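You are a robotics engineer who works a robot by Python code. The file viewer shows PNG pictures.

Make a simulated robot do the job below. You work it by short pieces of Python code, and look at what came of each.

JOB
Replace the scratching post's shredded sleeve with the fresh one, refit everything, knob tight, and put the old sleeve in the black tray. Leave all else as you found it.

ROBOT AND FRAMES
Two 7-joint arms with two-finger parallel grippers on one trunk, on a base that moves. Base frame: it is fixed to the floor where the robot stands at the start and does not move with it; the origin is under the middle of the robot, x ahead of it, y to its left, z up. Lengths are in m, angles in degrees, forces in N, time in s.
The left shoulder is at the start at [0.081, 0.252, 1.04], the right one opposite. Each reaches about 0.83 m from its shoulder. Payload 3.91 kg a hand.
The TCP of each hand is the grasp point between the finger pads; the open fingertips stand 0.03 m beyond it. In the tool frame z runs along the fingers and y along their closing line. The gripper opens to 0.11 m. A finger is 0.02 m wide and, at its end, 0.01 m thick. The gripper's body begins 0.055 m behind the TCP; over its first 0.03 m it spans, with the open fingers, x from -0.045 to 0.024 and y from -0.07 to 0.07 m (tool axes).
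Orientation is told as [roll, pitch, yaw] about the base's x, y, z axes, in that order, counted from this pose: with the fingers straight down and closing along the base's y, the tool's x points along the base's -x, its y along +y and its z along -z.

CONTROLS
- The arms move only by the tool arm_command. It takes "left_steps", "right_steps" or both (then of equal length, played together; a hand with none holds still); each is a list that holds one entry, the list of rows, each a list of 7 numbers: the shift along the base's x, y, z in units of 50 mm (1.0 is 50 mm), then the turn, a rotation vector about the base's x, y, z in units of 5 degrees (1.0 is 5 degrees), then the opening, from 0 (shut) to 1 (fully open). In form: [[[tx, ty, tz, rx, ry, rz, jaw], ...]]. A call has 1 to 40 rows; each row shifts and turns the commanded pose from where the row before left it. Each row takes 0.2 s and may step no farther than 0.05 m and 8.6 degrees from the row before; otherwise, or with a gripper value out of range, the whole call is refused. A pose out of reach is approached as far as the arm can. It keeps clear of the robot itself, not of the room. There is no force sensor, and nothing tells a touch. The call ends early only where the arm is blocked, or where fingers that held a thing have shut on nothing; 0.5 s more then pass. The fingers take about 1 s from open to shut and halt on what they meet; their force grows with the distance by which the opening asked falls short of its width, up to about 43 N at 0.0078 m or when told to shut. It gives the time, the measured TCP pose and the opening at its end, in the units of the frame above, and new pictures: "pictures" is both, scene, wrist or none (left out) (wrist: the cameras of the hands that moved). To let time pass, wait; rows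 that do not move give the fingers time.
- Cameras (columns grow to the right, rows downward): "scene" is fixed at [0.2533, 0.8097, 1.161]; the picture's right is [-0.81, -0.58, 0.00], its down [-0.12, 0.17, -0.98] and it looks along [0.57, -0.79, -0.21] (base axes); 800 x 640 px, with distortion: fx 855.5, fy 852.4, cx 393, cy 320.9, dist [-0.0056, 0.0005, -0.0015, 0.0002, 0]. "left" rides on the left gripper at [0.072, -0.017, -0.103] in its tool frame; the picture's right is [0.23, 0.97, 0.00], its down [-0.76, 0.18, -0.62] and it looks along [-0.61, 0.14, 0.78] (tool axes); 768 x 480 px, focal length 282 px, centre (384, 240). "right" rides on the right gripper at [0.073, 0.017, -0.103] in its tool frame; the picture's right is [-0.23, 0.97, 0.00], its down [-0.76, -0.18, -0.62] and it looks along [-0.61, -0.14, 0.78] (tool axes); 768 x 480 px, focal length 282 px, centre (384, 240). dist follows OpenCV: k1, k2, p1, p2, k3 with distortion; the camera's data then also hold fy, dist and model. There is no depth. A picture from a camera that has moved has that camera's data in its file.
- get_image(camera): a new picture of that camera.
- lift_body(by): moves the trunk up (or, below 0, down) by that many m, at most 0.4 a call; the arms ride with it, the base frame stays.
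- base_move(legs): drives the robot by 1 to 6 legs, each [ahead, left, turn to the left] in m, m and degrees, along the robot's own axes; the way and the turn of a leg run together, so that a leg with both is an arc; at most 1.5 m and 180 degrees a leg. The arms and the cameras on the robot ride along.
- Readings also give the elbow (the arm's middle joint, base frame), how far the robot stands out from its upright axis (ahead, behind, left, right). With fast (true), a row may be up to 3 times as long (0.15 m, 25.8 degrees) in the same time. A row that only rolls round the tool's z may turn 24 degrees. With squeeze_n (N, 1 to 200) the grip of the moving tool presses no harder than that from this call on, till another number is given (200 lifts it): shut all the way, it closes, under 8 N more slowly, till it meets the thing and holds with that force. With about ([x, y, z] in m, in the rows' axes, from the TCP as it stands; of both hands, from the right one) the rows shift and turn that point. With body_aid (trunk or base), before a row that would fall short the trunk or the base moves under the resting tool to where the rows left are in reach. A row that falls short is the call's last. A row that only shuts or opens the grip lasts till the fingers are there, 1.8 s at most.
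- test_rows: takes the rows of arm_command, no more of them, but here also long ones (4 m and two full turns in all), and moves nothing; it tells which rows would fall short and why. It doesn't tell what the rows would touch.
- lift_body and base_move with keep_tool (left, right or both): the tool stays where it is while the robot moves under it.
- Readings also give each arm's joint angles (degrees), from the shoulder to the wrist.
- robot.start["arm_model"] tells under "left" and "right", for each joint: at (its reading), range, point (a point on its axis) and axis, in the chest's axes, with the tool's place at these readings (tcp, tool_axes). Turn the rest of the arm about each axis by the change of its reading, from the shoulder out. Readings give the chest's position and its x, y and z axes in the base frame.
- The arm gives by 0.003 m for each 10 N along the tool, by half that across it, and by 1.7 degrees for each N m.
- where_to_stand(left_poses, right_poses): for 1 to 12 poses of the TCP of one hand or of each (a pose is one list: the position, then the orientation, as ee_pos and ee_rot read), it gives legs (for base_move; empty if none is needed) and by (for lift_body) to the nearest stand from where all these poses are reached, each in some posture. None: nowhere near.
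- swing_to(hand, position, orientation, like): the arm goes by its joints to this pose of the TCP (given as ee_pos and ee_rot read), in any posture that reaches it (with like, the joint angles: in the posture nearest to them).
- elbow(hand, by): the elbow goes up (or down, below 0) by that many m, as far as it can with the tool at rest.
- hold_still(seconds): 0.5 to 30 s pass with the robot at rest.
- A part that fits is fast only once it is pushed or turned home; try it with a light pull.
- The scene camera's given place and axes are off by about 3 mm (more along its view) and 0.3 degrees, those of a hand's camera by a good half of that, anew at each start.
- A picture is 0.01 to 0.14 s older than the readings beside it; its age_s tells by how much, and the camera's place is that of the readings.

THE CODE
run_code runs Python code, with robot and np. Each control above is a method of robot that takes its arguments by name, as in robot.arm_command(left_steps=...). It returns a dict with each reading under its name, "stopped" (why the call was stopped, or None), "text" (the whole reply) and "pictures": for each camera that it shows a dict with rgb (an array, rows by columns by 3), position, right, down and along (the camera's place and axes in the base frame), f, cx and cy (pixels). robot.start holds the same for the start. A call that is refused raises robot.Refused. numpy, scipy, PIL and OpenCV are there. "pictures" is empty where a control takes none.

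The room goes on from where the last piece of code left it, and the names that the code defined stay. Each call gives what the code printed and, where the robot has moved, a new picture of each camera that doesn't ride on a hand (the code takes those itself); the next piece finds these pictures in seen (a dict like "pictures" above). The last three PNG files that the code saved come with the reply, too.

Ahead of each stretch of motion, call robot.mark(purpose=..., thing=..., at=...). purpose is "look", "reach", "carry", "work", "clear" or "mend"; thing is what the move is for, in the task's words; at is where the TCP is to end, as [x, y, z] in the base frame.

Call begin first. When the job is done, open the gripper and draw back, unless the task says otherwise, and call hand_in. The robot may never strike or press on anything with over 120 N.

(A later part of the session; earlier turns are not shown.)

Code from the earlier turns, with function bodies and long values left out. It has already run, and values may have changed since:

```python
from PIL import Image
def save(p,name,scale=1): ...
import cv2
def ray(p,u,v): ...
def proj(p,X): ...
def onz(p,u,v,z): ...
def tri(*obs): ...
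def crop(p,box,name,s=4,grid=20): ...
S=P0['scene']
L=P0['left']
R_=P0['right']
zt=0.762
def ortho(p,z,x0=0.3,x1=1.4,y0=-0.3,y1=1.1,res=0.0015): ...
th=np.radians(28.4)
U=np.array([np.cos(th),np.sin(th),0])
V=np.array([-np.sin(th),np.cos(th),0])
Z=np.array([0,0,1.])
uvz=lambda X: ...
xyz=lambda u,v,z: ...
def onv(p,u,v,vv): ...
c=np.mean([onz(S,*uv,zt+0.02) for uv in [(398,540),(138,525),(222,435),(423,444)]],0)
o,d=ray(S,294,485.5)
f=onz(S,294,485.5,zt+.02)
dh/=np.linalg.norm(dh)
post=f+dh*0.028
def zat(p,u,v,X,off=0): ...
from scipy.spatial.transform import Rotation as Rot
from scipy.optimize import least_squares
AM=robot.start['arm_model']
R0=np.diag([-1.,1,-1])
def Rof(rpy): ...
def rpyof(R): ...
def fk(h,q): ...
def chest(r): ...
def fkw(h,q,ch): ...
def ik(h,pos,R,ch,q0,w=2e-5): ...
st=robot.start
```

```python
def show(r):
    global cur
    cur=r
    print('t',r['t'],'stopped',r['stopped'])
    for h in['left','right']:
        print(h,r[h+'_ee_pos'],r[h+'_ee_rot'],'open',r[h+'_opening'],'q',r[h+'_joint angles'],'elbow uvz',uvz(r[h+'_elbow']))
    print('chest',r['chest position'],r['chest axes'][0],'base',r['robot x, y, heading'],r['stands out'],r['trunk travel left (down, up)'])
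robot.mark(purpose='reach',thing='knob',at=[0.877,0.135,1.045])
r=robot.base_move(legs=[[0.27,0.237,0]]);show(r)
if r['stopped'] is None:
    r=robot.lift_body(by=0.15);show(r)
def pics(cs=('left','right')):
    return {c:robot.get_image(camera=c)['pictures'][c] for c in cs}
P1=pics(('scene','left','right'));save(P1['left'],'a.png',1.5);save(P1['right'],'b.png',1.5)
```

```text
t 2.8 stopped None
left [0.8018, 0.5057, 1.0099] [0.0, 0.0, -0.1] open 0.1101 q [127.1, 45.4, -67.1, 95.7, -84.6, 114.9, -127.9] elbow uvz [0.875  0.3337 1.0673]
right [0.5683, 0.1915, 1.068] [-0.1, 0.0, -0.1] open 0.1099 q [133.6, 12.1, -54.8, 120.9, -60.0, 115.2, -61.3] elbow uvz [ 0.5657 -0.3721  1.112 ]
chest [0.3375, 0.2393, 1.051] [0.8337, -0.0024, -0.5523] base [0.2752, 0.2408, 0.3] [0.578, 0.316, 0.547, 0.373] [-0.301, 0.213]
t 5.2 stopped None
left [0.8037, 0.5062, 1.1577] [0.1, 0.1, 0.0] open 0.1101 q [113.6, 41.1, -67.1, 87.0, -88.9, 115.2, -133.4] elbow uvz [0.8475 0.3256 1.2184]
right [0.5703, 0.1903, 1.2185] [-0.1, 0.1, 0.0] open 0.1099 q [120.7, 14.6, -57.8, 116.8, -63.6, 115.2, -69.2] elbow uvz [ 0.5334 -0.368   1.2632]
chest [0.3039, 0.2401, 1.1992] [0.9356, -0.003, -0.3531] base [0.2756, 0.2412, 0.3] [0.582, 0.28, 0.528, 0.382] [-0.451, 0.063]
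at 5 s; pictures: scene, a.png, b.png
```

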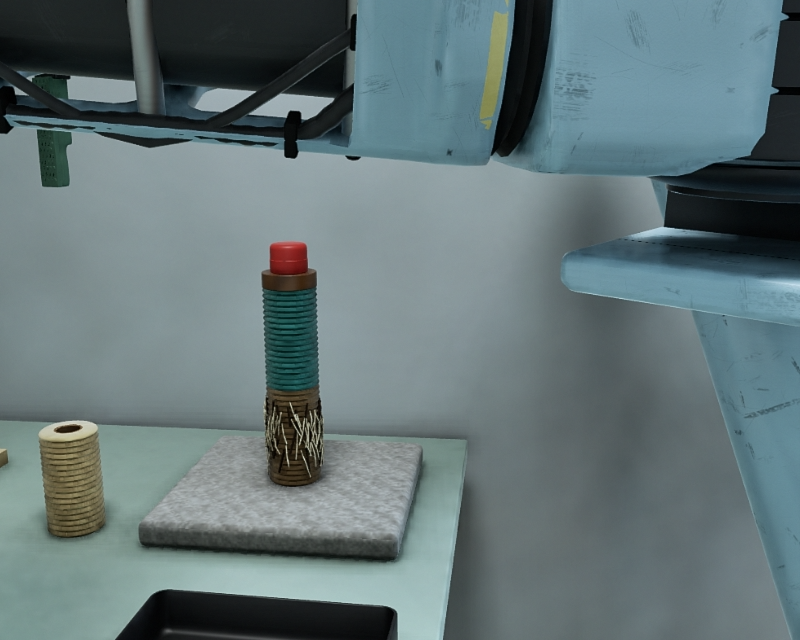

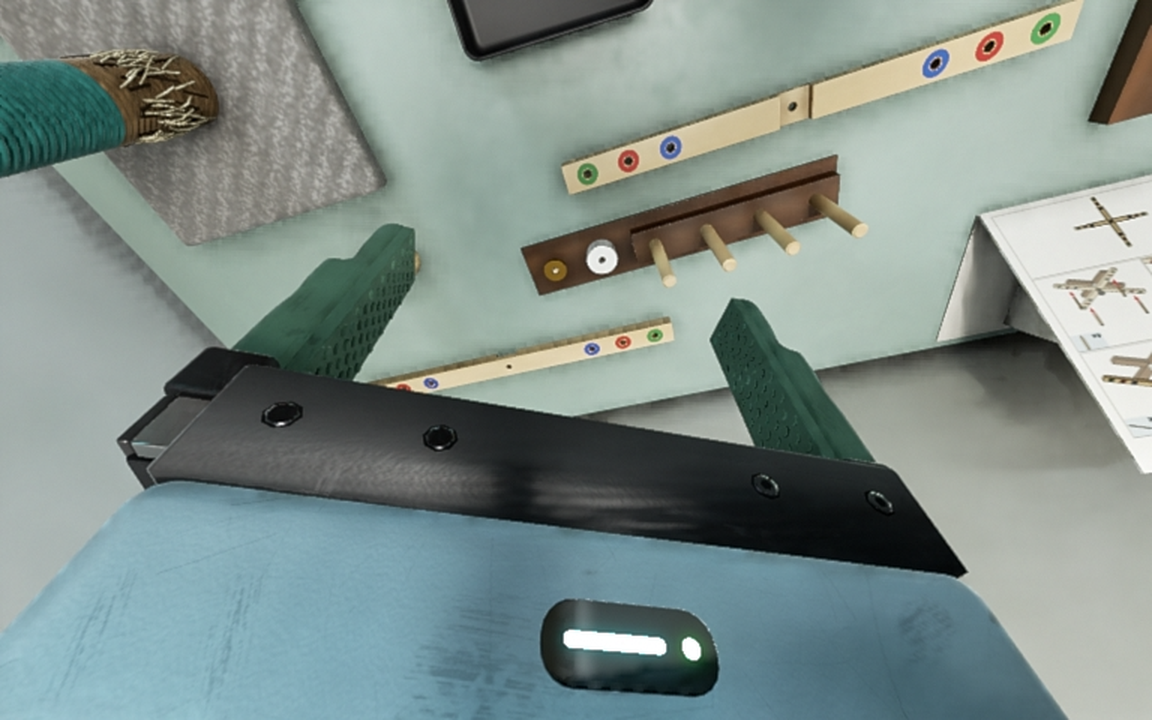

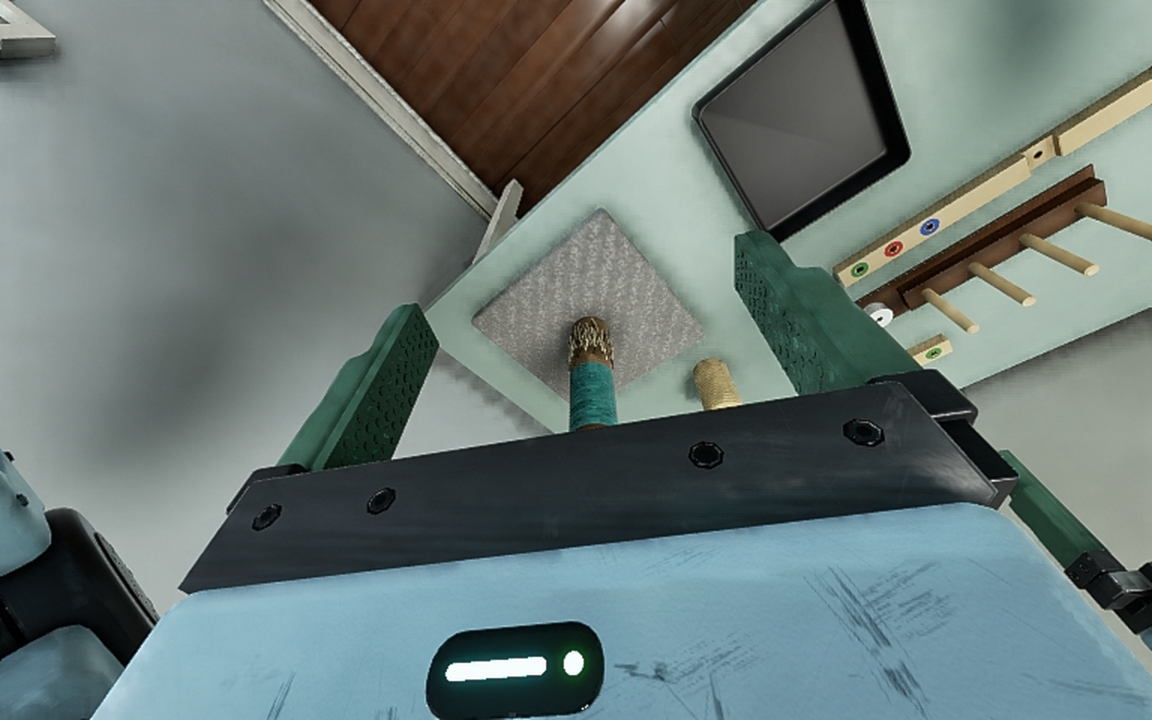

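```python
S1,L1,R1=P1['scene'],P1['left'],P1['right']
def over(p,box,circs,name,s=4,pts=()):
    from PIL import ImageDraw
    im=crop(p,box,None,s);d=ImageDraw.Draw(im)
    a=np.linspace(0,2*np.pi,48,endpoint=False)
    for cc in circs:
        c,rad=cc[0],cc[1];n=np.array(cc[2]) if len(cc)>2 else Z
        e1=np.cross(n,[1,0.1,0.03]);e1/=np.linalg.norm(e1);e2=np.cross(n,e1)
        X=np.array(c)+rad*(np.outer(np.cos(a),e1)+np.outer(np.sin(a),e2))
        X=X[(X-p['position'])@p['along']>0.01]
        if len(X)<2: continue
        for u,v in proj(p,X):
            x=(u-box[0]+.5)*s;y=(v-box[1]+.5)*s;d.ellipse([x-1,y-1,x+1,y+1],fill=(255,0,255))
    for X in pts:
        u,v=proj(p,X);x=(u-box[0]+.5)*s;y=(v-box[1]+.5)*s;d.line([x-5,y,x+5,y],fill=(0,255,255));d.line([x,y-5,x,y+5],fill=(0,255,255))
    if name: im.save(name)
    return im
at=lambda X,z:np.array([X[0],X[1],z])
post=np.array([0.878,0.134,0]);fresh=np.array([1.0105,0.334,0])
def circs(): return [(at(post,z),0.029) for z in(.782,.893,1.003,1.0185)]+[(at(post,1.049),.02)]+[(at(fresh,z),0.029) for z in(.762,.872)]
cs=[onz(S,*uv,zt+0.02) for uv in [(398,540),(138,525),(222,435),(423,444)]]
over(L1,(0,0,300,200),circs(),'a.png',4,cs);over(R1,(290,120,520,300),circs(),'b.png',5,cs);over(S1,(20,220,440,570),circs(),'c.png',3,cs)
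ch=chest(cur)
for h in['left','right']: print(uvz(fkw(h,cur[h+'_joint angles'],ch)[2][1]))
```

```text
[0.5185 0.279  1.1921]
[ 0.2774 -0.1636  1.1922]
at 5 s; pictures: a.png, b.png, c.png
```

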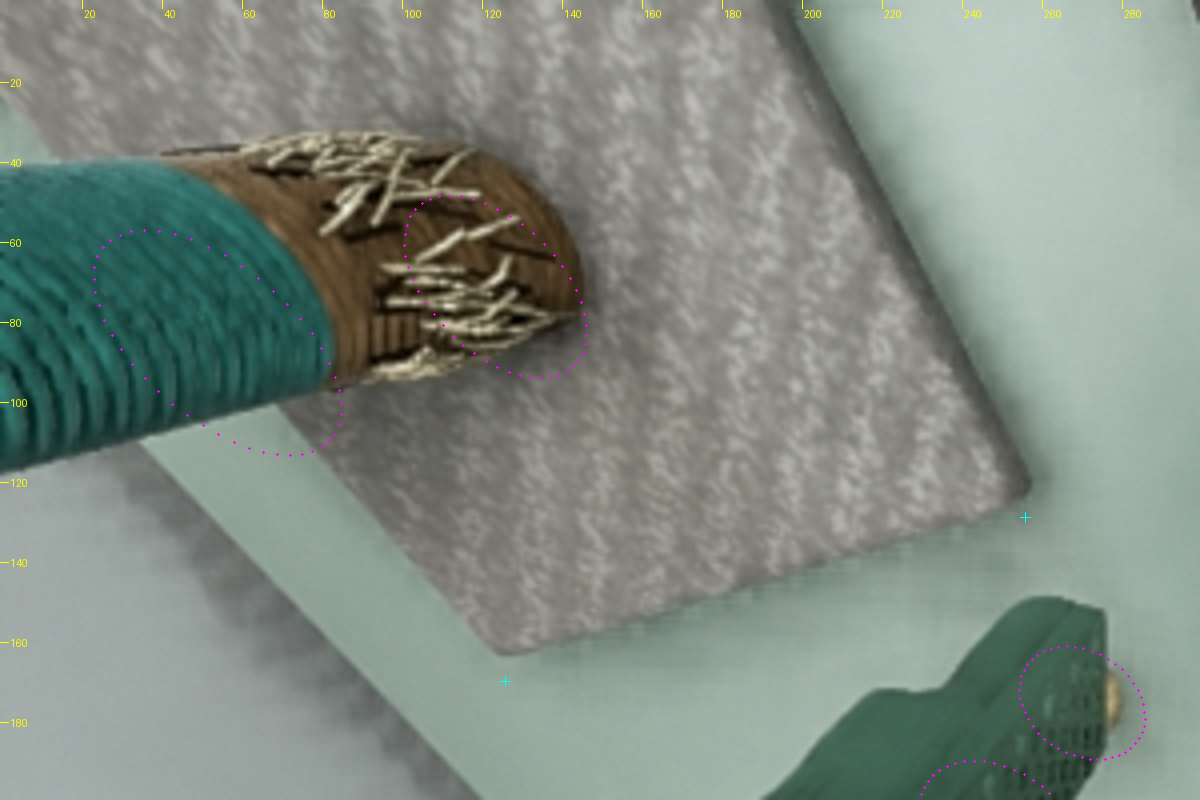

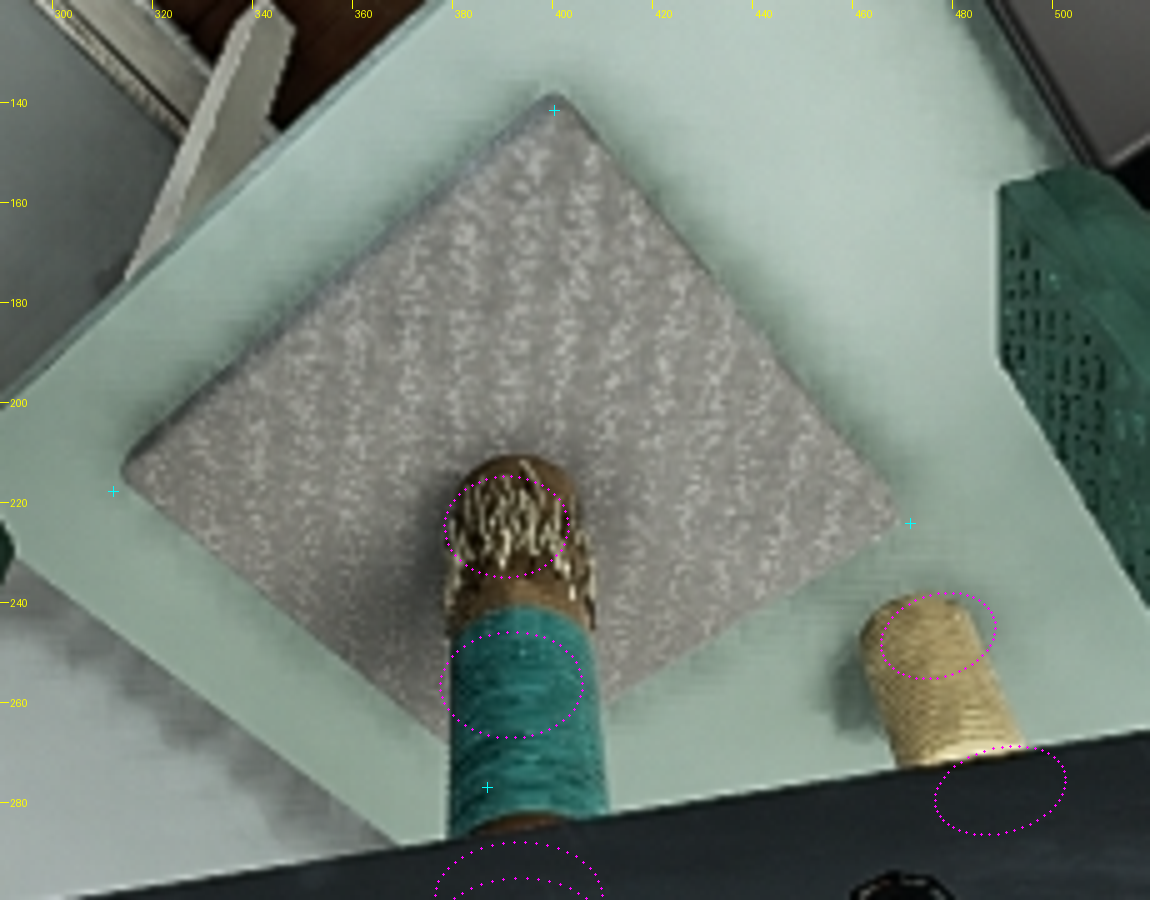

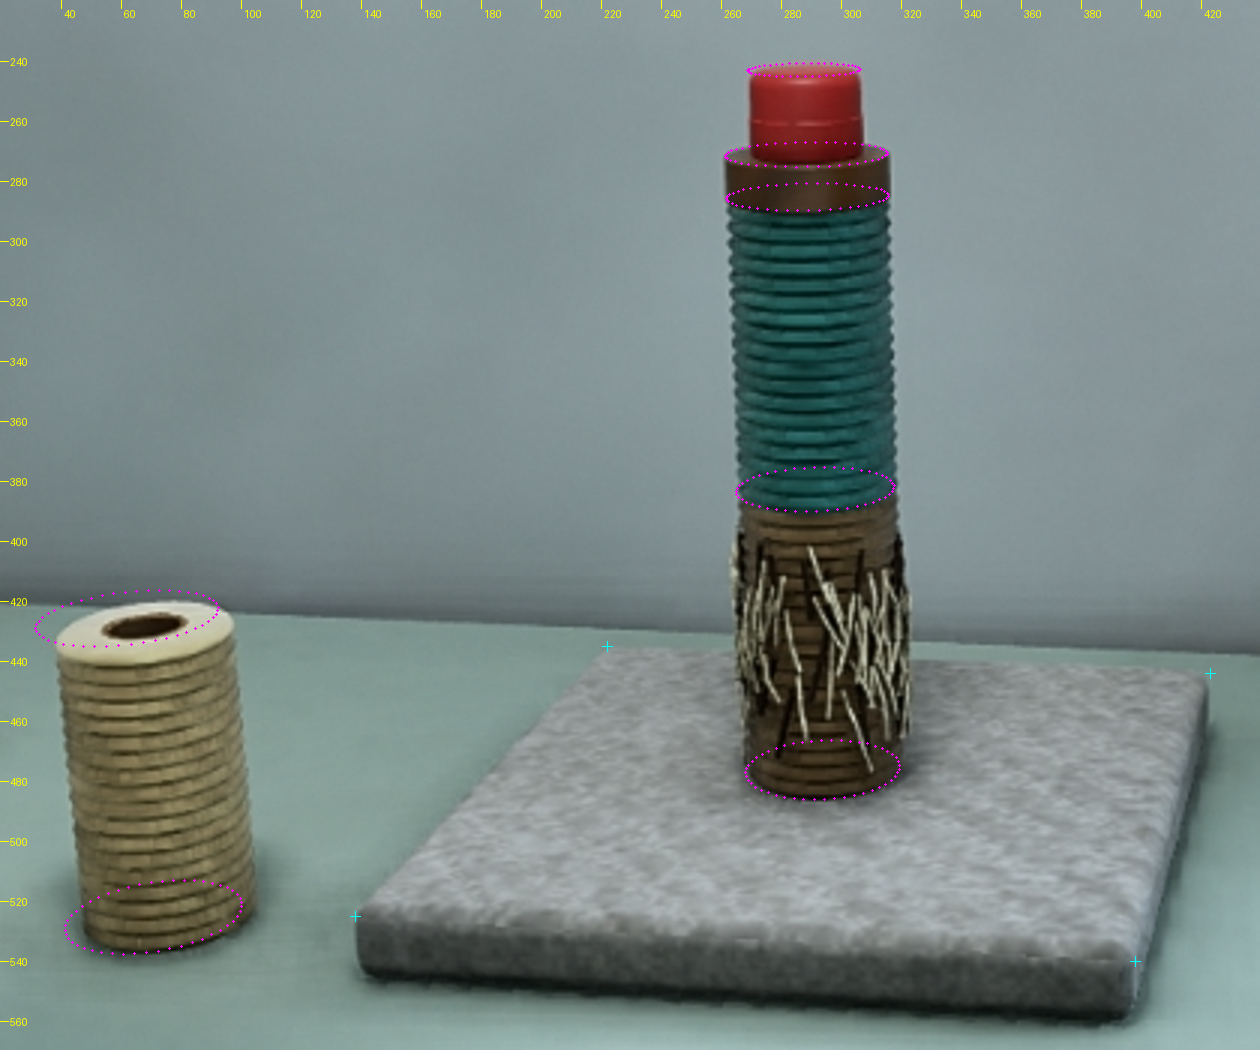

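```python
CMD={h:[np.array(cur[h+'_ee_pos']),Rof(cur[h+'_ee_rot']),1.0] for h in['left','right']}
def rz(a): return Rot.from_euler('z',a,degrees=True).as_matrix()
def rows_from(h,poses):
    p,R,j=CMD[h];rows=[]
    for p2,R2,j2 in poses:
        rows.append([float(x) for x in np.r_[(np.array(p2)-p)/0.05,Rot.from_matrix(R2@R.T).as_rotvec(degrees=True)/5,np.clip(j2,0,1)]]);p,R=np.array(p2),R2
    return rows
def prof(n,r=0.25):
    t=(np.arange(n)+.5)/n;w=np.minimum(1,np.minimum(t,1-t)/r+0.15) if r>0 else np.ones(n);return np.cumsum(w)/w.sum()
def line(a,p,R=None,j=None,v=0.04,w=8.3,r=0.25,rv=None,nmin=1):
    p0,Ra,j0=a;p=p0 if p is None else np.array(p,float);j=j0 if j is None else j
    if rv is None: rv=Rot.from_matrix((Ra if R is None else R)@Ra.T).as_rotvec(degrees=True)
    rv=np.array(rv,float);n=nmin
    while True:
        s=prof(n,r);m=np.diff(np.r_[0,s]).max()
        if m*np.linalg.norm(p-p0)<=v and m*np.linalg.norm(rv)<=w: break
        n+=1
    return [[p0+(p-p0)*k,Rot.from_rotvec(rv*k,degrees=True).as_matrix()@Ra,j0+(j-j0)*k] for k in s]
def _args(left,right):
    n=max(len(left or []),len(right or []));a={};PP={}
    for h,ps in(('left',left),('right',right)):
        if ps:
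            ps=list(ps)+[ps[-1]]*(n-len(ps));a[h+'_steps']=[rows_from(h,ps)];PP[h]=ps
    return a,PP
def test(left=None,right=None):
    a,_=_args(left,right);t=robot.test_rows(**a)['text'];print('test:',t);return t.startswith('every row')
def go(left=None,right=None,quiet=False,**kw):
    global cur
    a,PP=_args(left,right);r=robot.arm_command(**a,**kw);cur=r
    for h,ps in PP.items():
        CMD[h]=[np.array(ps[-1][0]),ps[-1][1],ps[-1][2]]
        e=np.array(r[h+'_ee_pos'])-CMD[h][0];er=Rot.from_matrix(Rof(r[h+'_ee_rot'])@CMD[h][1].T).as_rotvec(degrees=True)
        if not quiet: print('t',r['t'],h,r[h+'_ee_pos'],r[h+'_ee_rot'],'open',r[h+'_opening'],'err mm',np.round(e*1000,1),'deg',np.round(er,1),'q',r[h+'_joint angles'],'elb',uvz(r[h+'_elbow']))
    if r['stopped']: print('STOPPED',r['text'])
    return r
post=np.array([0.866,0.142,0])
for yaw in[0,-100,-200,-290]:
    q,e,pts=ik('right',at(post,1.04),Rof([0,0,yaw]),ch,[100,10,-50,55,-60,110,-145-yaw]);print(yaw,q,e,uvz(pts[3]))
path=line(CMD['right'],at(post,1.105),rv=[0,0,-290],j=0.7,w=8.55,r=0.08);print(len(path))
test(right=path)
```

```text
0 [ 105.9112   14.9708  -74.0199   67.0546 -100.1583  101.6677 -129.7786] 7.213673467793184e-06 [ 0.5381 -0.3717  1.1731]
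-100 [ 105.9089   14.9775  -74.0166   67.0611 -100.1569  101.6694  -29.779 ] 7.2145576762830874e-06 [ 0.538  -0.3718  1.1731]
-200 [ 105.9058   14.981   -74.0135   67.0751 -100.1586  101.6697   70.2304] 7.217943570395461e-06 [ 0.538  -0.3718  1.173 ]
-290 [ 105.9087   14.9739  -74.0173   67.0656 -100.1595  101.6681  160.2285] 7.216417160126673e-06 [ 0.5381 -0.3717  1.1731]
36
test: every row is in reach
at 5 s; pictures: scene
```

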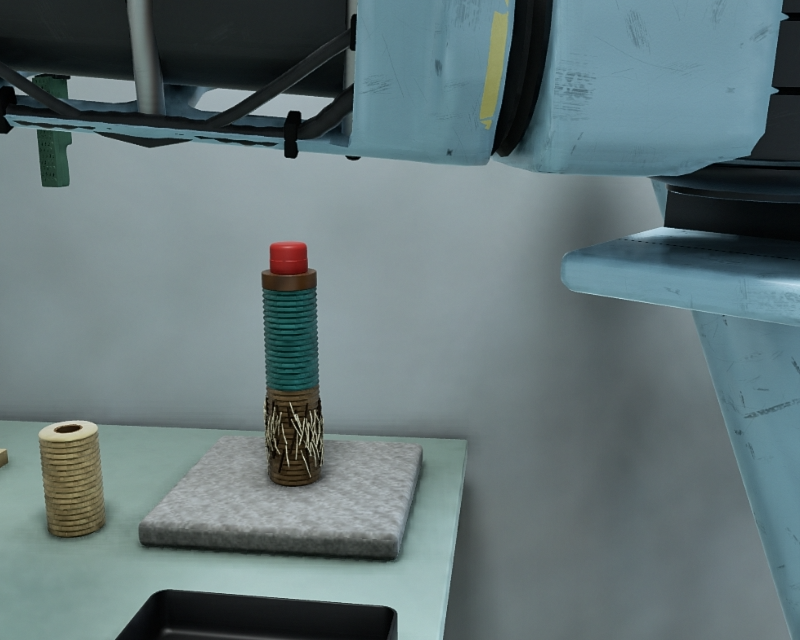

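```python
robot.mark(purpose='reach',thing='knob',at=[0.866,0.142,1.05])
r=go(right=line(CMD['right'],at(post,1.135),rv=[0,0,-195],j=0.8,w=8.55,r=0.08),pictures='both');PA=r['pictures']
if not r['stopped']:
    r=go(right=line(CMD['right'],at(post,1.098),rv=[0,0,-92],j=0.7,w=8.55,r=0.08),pictures='both');PB=r['pictures']
def circs(): return [(at(post,z),0.029) for z in(.782,.893,1.003,1.0185)]+[(at(post,1.049),.02)]
over(PA['right'],(250,20,550,260),circs(),'a.png',4);over(PB['right'],(250,20,550,260),circs(),'b.png',4);crop(PB['scene'],(200,140,380,320),'c.png',5)
```

```text
t 10.7 right [0.8654, 0.1431, 1.1345] [-0.1, 0.0, 164.6] open 0.088 err mm [-0.6  1.1 -0.5] deg [ 0.   0.1 -0.4] q [131.9, 12.6, -105.7, 61.4, -66.5, 90.9, 61.3] elb [ 0.5279 -0.3487  1.3087]
t 13.4 right [0.8646, 0.1444, 1.0975] [-0.2, 0.0, 73.0] open 0.076 err mm [-1.4  2.4 -0.5] deg [ 0.1 -0.1  0. ] q [134.5, 11.4, -117.3, 64.5, -59.2, 81.8, 151.9] elb [ 0.5288 -0.3468  1.315 ]
at 13 s; pictures: scene, a.png, b.png, c.png
```

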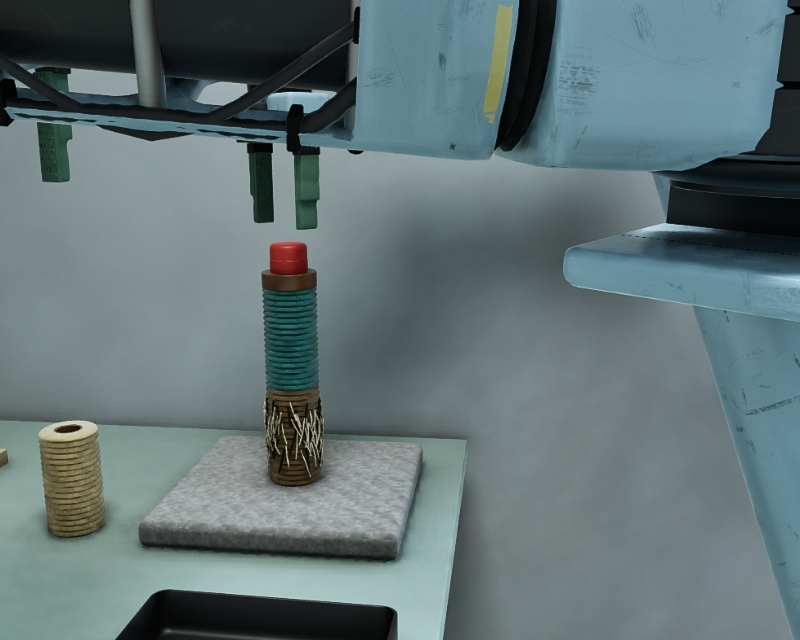

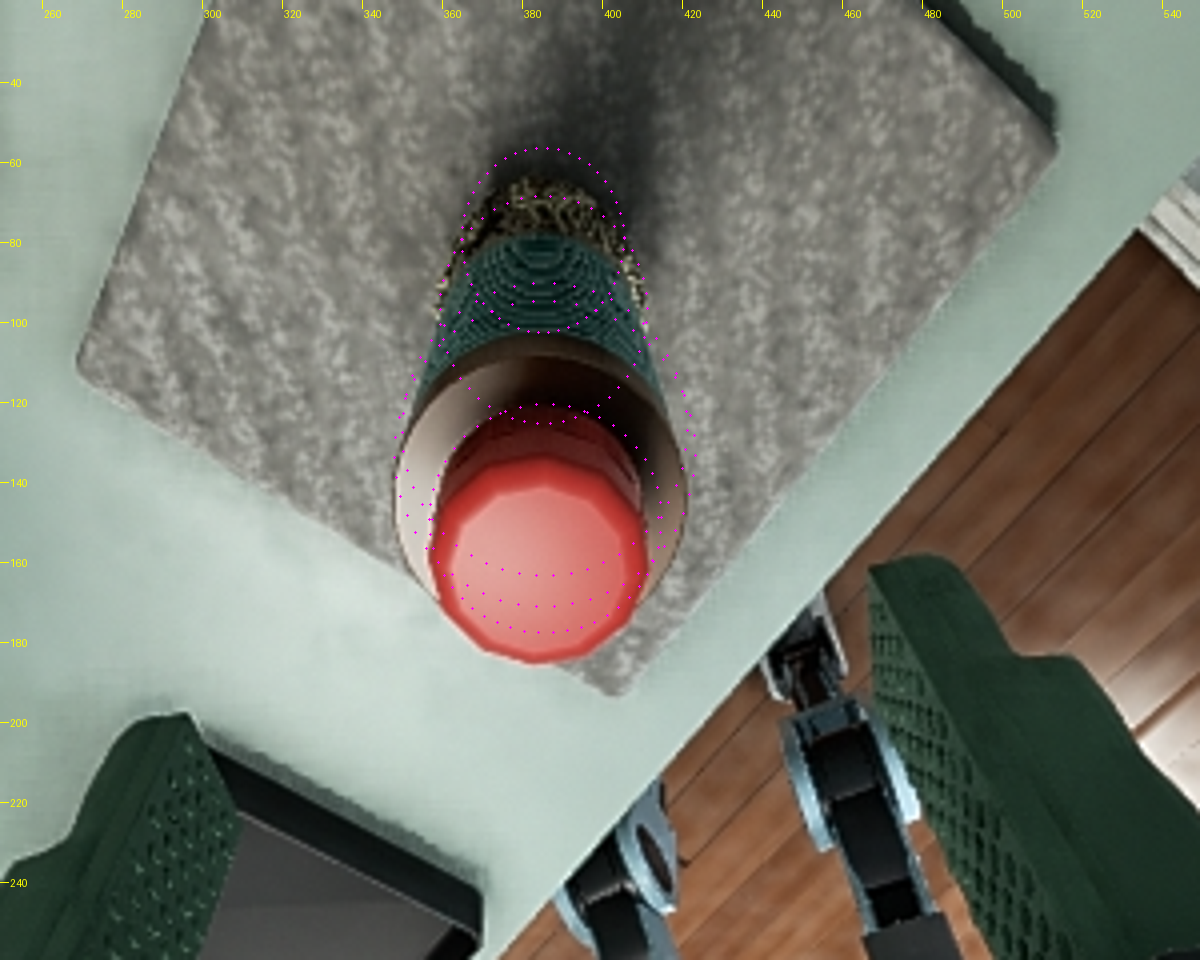

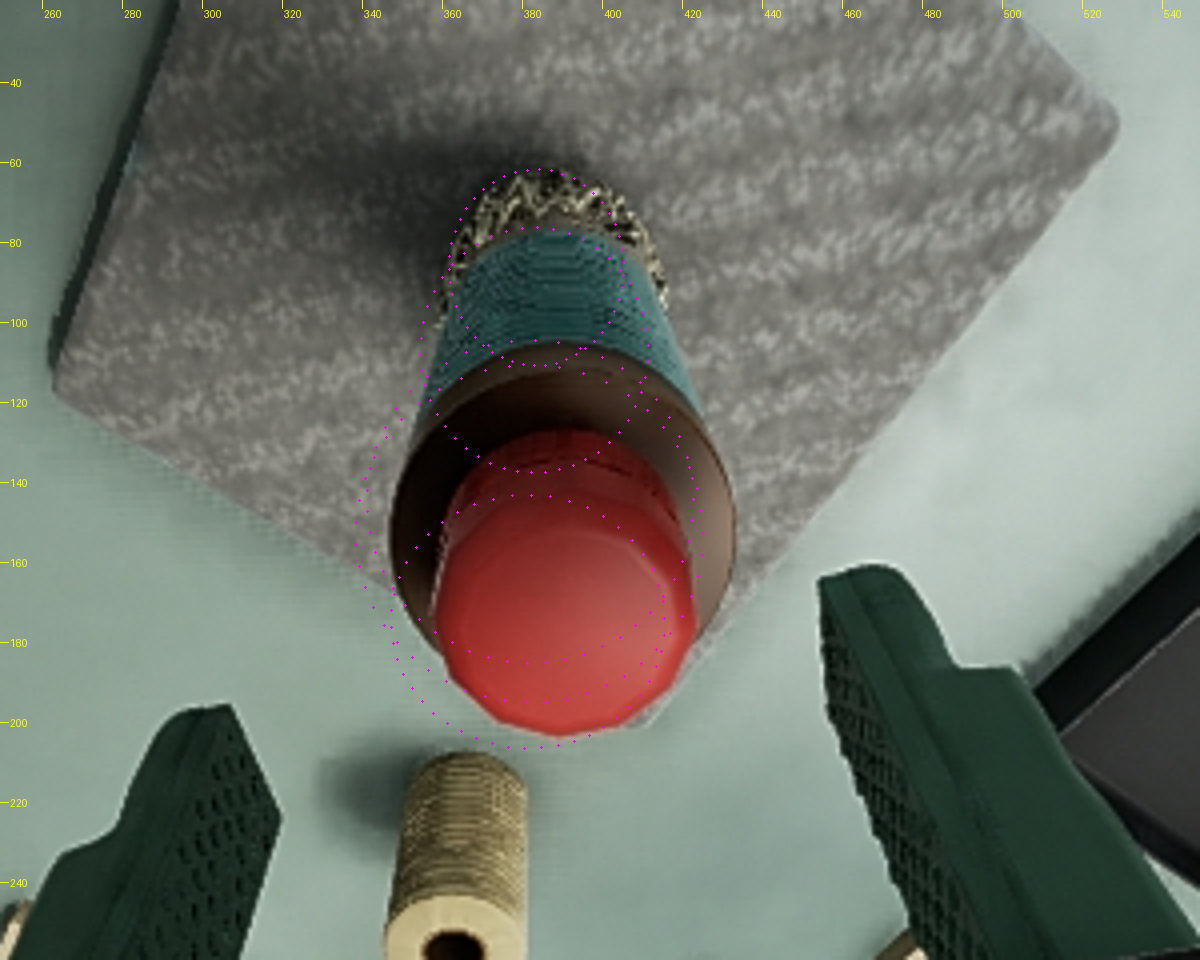

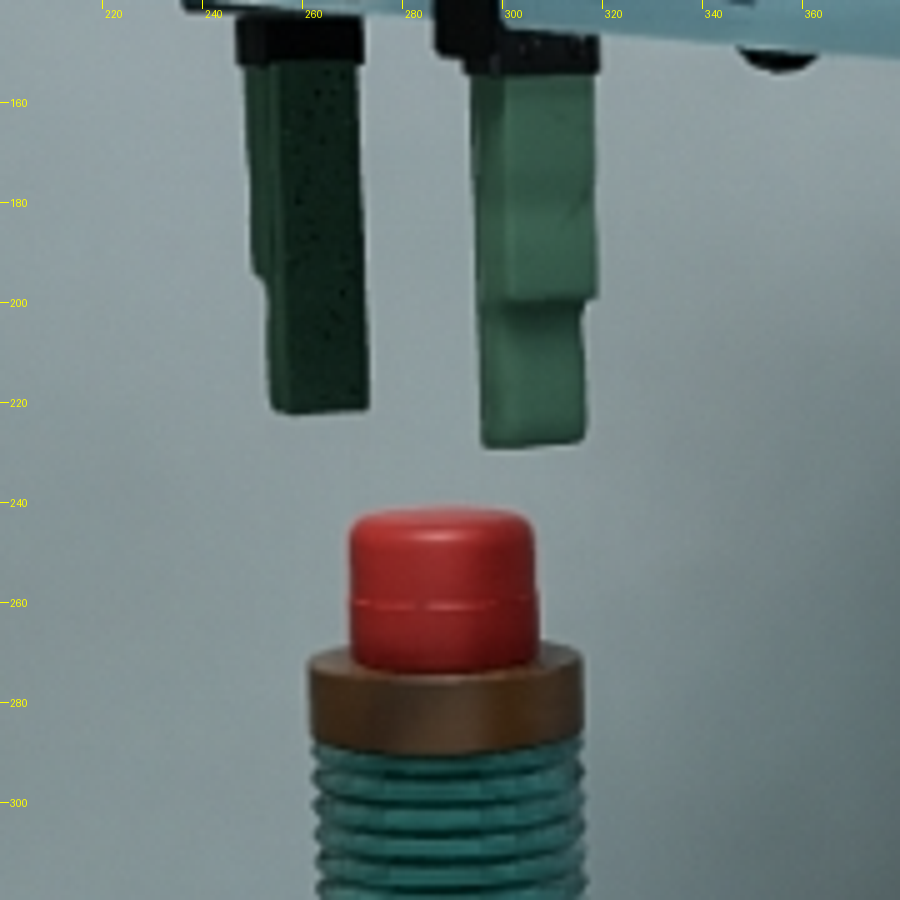

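```python
def redmask(p,box):
    a=np.asarray(p['rgb']).astype(float);s=4
    a=cv2.resize(a[box[1]:box[3],box[0]:box[2]],None,fx=s,fy=s,interpolation=cv2.INTER_CUBIC)
    m=((a[...,0]-a[...,1]>22)&(a[...,0]>1.25*a[...,1])&(a[...,1]-a[...,2]<0.22*(a[...,0]-a[...,1]))).astype(np.uint8)
    m=cv2.morphologyEx(m,cv2.MORPH_OPEN,np.ones((5,5)))
    c=max(cv2.findContours(m,cv2.RETR_EXTERNAL,cv2.CHAIN_APPROX_NONE)[0],key=cv2.contourArea)[:,0]
    return (c+.5)/s-.5+np.array(box[:2])
aa=np.linspace(0,2*np.pi,72,endpoint=False);D=np.stack([np.cos(aa),np.sin(aa)],1)
def ring(c,r): return np.array(c)+r*np.c_[D,np.zeros(72)]
cA=redmask(PA['right'],(330,100,450,220));cB=redmask(PB['right'],(330,100,450,220));cS=redmask(PB['scene'],(250,230,330,290))
sel=D[:,1]>-0.2
def res(x):
    o=[]
    for p,c in((PA['right'],cA),(PB['right'],cB)):
        m=proj(p,np.r_[ring([x[0],x[1],x[2]],x[3]),ring([x[0],x[1],x[2]-.026],x[3])])
        o.append(((m@D.T).max(0)-(c@D.T).max(0))[sel])
    return np.concatenate(o)
s=least_squares(res,[.86,.14,1.045,.02],x_scale=.001);print(s.x,np.std(s.fun))
# cap rim points
capA=[(395,495),(686,492),(541,357),(440,608),(648,600)];capB=[(391,535),(736,525),(697,640),(436,647)]
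def res2(x):
    o=[]
    for p,c in((PA['right'],capA),(PB['right'],capB)):
        for u,v in c: o.append(np.linalg.norm(onz(p,u/4+250-.5,v/4+20-.5,x[2])[:2]-x[:2])-x[3])
    return np.array(o)*1000
s2=least_squares(res2,[.86,.14,1.018,.029],x_scale=.001);print(s2.x,s2.fun)
Rr=Rof(cur['right_ee_rot']);pr=np.array(cur['right_ee_pos'])
tips=[pr+Rr@np.array([sx*.01,sy*(.038+t),.03]) for sx in(-1,1) for sy in(-1,1) for t in(0,.01)]
post=at(s.x,0)
over(PB['scene'],(200,140,380,320),circs(),'c.png',5,tips)
ims=[ortho(p,s.x[2],s.x[0]-.04,s.x[0]+.04,s.x[1]-.04,s.x[1]+.04,0.000125)[:640,:640] for p in(PA['right'],PB['right'])]
Image.fromarray(np.hstack(ims)).save('a.png')
over(PB['right'],(250,100,550,300),circs(),'b.png',4,tips)
show(cur)
```

```text
[0.8606 0.1453 1.047  0.0198] 1.346880879512848
[0.8607 0.1453 1.0241 0.0279] [ 0.6428 -0.3637 -0.5229  1.5184  0.5768  1.107  -0.2116 -1.7667 -0.9802]
t 13.4 stopped None
left [0.8026, 0.508, 1.1591] [0.1, 0.0, 0.0] open 0.1101 q [113.4, 41.2, -67.1, 87.2, -88.9, 115.1, -133.3] elbow uvz [0.844  0.3258 1.2169]
right [0.8646, 0.1444, 1.0975] [-0.2, 0.0, 73.0] open 0.076 q [134.5, 11.4, -117.3, 64.5, -59.2, 81.8, 151.9] elbow uvz [ 0.5288 -0.3468  1.315 ]
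chest [0.3024, 0.2395, 1.2] [0.9369, -0.0029, -0.3495] base [0.2755, 0.2412, 0.3] [0.651, 0.28, 0.529, 0.372] [-0.451, 0.063]
at 13 s; pictures: c.png, a.png, b.png
```

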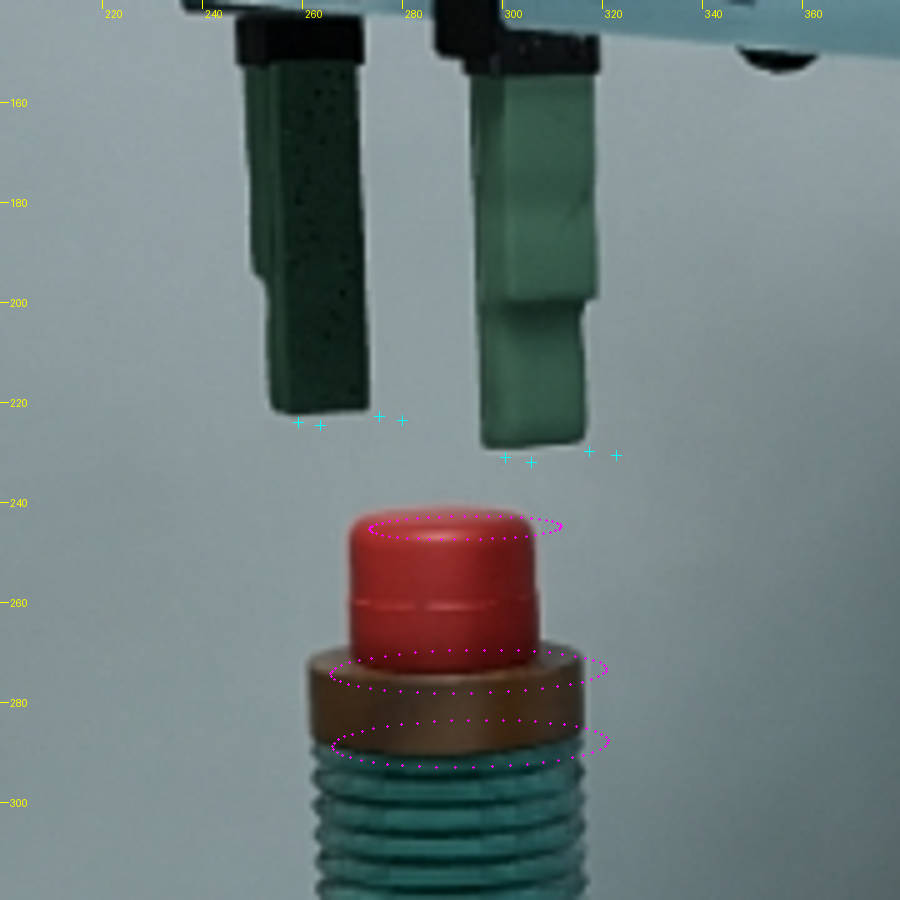

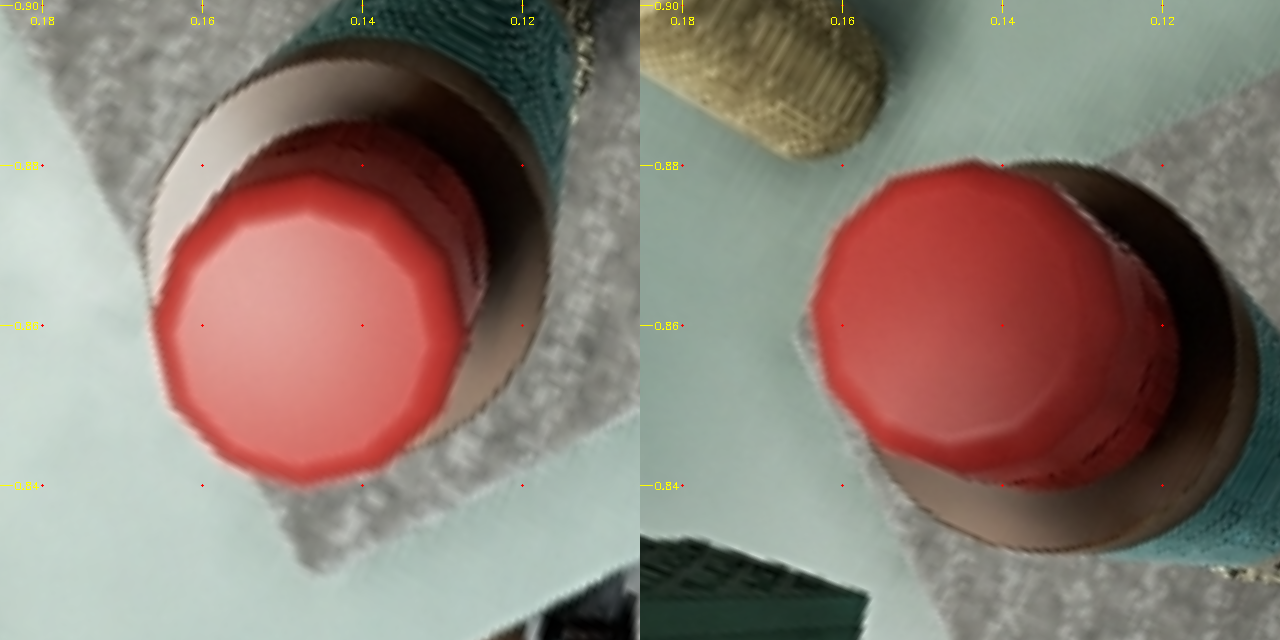

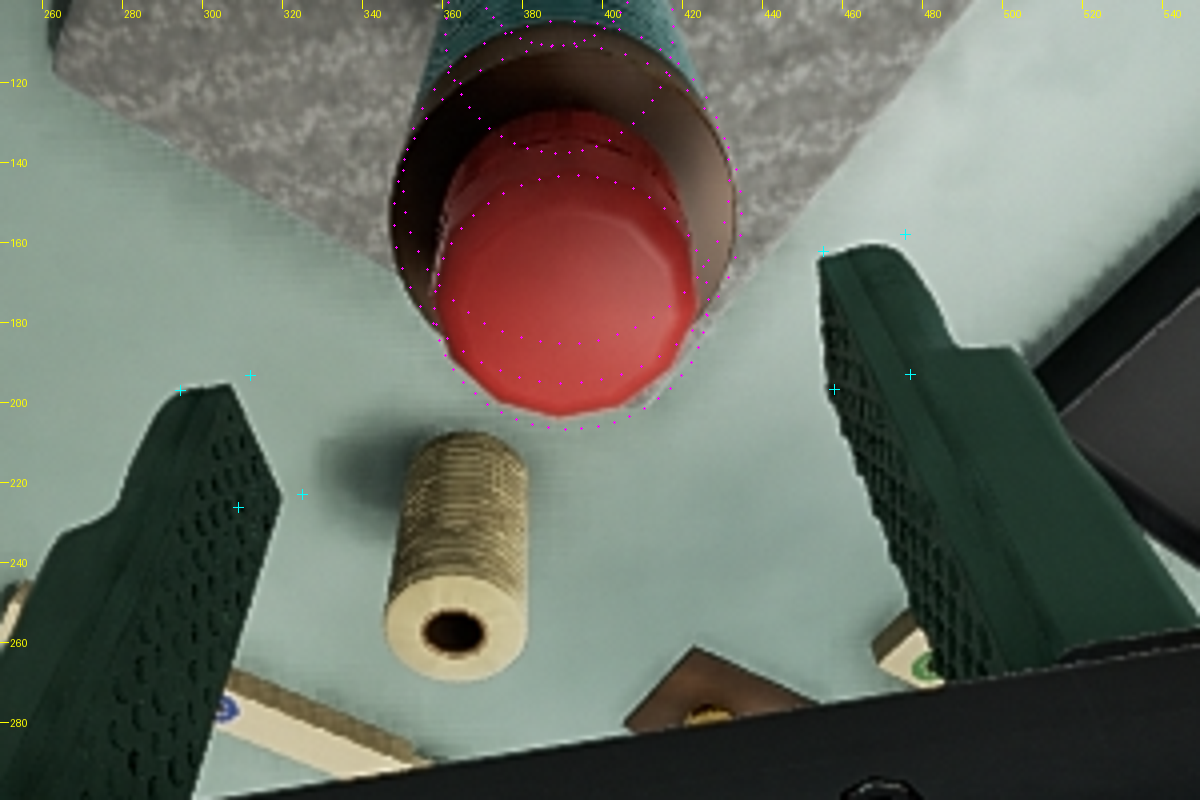

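```python
def fix(p,cam):
    p=dict(p)
    if cam=='scene': p['cx']-=5.8;p['cy']-=2.2
    if cam=='right': p['position']=p['position']+0.0017*p['right']
    return p
def pics(cs=('scene','left','right')): return {c:fix(robot.get_image(camera=c)['pictures'][c],c) for c in cs}
def sync(h):
    CMD[h][0]=np.array(cur[h+'_ee_pos']);CMD[h][1]=Rof(cur[h+'_ee_rot'])
post=np.array([0.8593,0.1451,0])
sync('right')
robot.mark(purpose='reach',thing='knob',at=[0.859,0.145,1.054])
r=go(right=line(CMD['right'],at(post,1.054),R=Rof([0,0,73]),j=0.5,v=0.015))
PC=pics()
def circs(): return [(at(post,z),0.0285) for z in(.782,.893,1.004,1.020)]+[(at(post,1.046),.0195)]
def tipsof(h):
    Rr=Rof(cur[h+'_ee_rot']);pr=np.array(cur[h+'_ee_pos']);o=cur[h+'_opening']/2
    return [pr+Rr@np.array([sx*.01,sy*(o+t),.03]) for sx in(-1,1) for sy in(-1,1) for t in(0,)]
over(PC['scene'],(200,160,380,320),circs(),'c.png',5,tipsof('right'));over(PC['right'],(250,100,550,320),circs(),'b.png',4,tipsof('right'))
```

```text
t 14.7 right [0.8598, 0.1451, 1.0531] [0.3, -0.2, 72.9] open 0.0551 err mm [ 0.5  0.  -0.9] deg [ 0.3  0.2 -0.1] q [131.3, 12.3, -118.7, 68.0, -61.2, 77.1, 153.9] elb [ 0.5312 -0.3533  1.3005]
at 15 s; pictures: scene, c.png, b.png
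```

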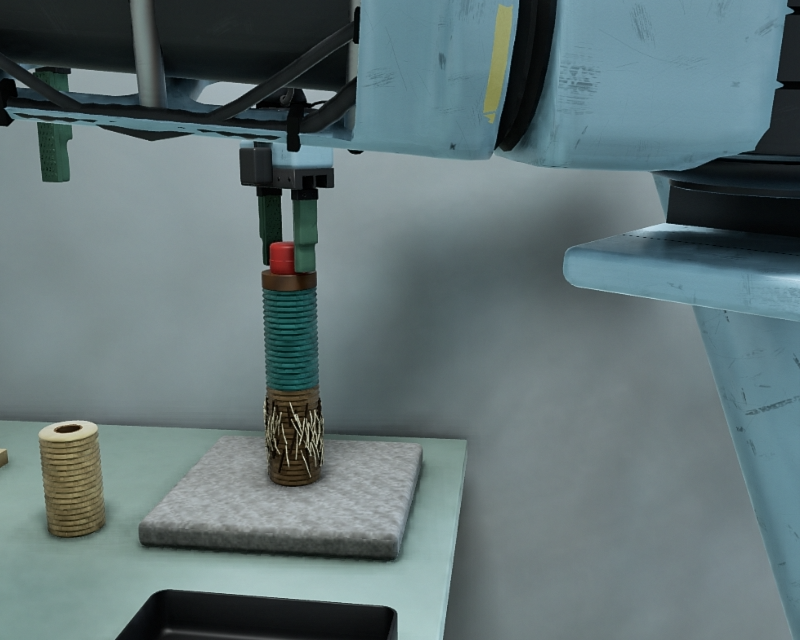

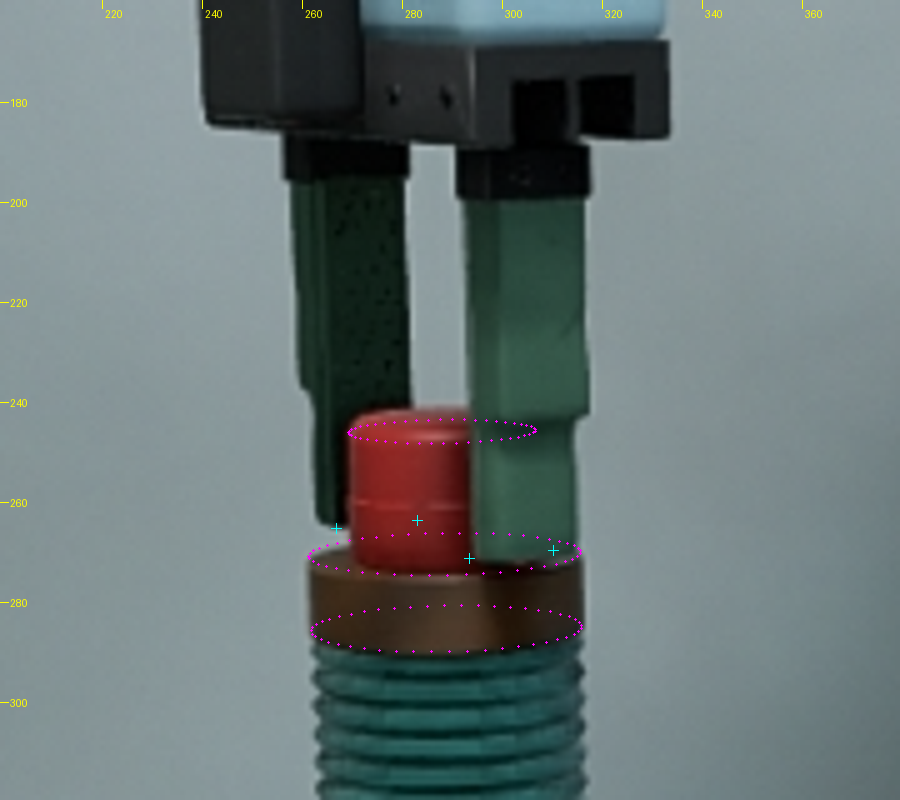

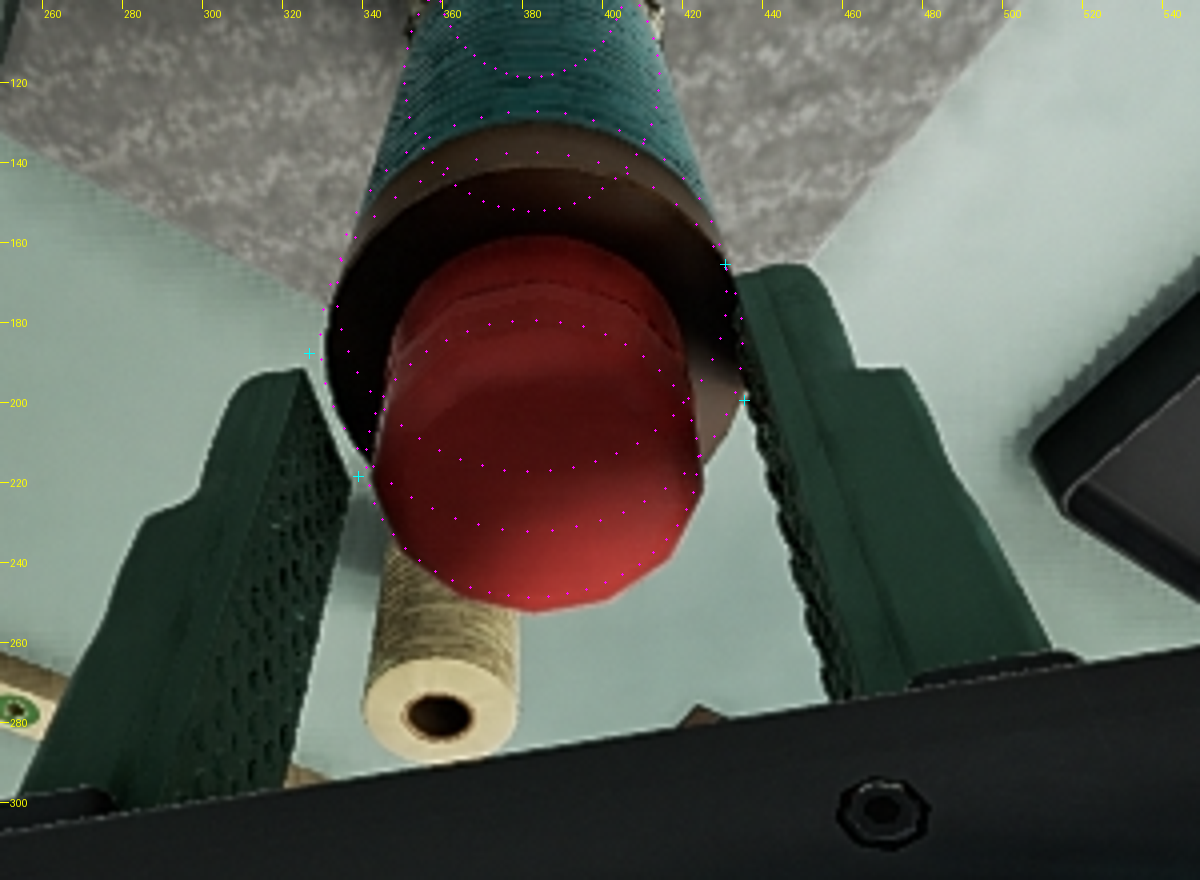

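```python
def grip(h,j,**kw):
    return go(**{h:[[CMD[h][0],CMD[h][1],j]]},**kw)
robot.mark(purpose='work',thing='knob',at=[0.859,0.145,1.054])
r=grip('right',0)
PD0=pics(('scene','right'))
r=go(right=line(CMD['right'],None,rv=[0,0,20],w=7))
PD=pics()
over(PD['scene'],(200,160,380,320),circs(),'c.png',5,tipsof('right'))
Image.fromarray(np.vstack([np.asarray(crop(p['right'],(250,100,550,260),None,4)) for p in(PD0,PD)])).save('b.png')
def basemove(p,q=None):
    q=PC['scene'] if q is None else q
    o=[]
    for box in[(130,505,210,555),(340,515,410,570),(360,432,430,480)]:
        g=[cv2.cvtColor(np.asarray(x['rgb']).astype(np.uint8),cv2.COLOR_RGB2GRAY)[box[1]:box[3],box[0]:box[2]].astype(np.float32) for x in(q,p)]
        w=cv2.createHanningWindow(g[0].shape[::-1],cv2.CV_32F)
        sft,resp=cv2.phaseCorrelate(g[0],g[1],w);o.append(np.round([*sft,resp],2))
    print('base shift px',o)
basemove(PD['scene'])
```

```text
t 15.6 right [0.8593, 0.1454, 1.0532] [0.3, -0.2, 73.0] open 0.0386 err mm [ 0.   0.3 -0.8] deg [0.3 0.2 0. ] q [131.3, 12.4, -118.6, 68.1, -61.2, 77.1, 154.0] elb [ 0.5312 -0.3533  1.3005]
t 17.3 right [0.8594, 0.1449, 1.0533] [0.3, -0.1, 92.7] open 0.0383 err mm [ 0.1 -0.2 -0.7] deg [ 0.1  0.3 -0.3] q [130.1, 13.1, -116.2, 68.1, -63.4, 78.6, 135.0] elb [ 0.5278 -0.3584  1.2931]
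base shift px [array([ 0.04, -0.12,  0.97]), array([-0.  ,  0.01,  0.99]), array([-0.16,  0.01,  0.93])]
at 17 s; pictures: scene, c.png, b.png
```

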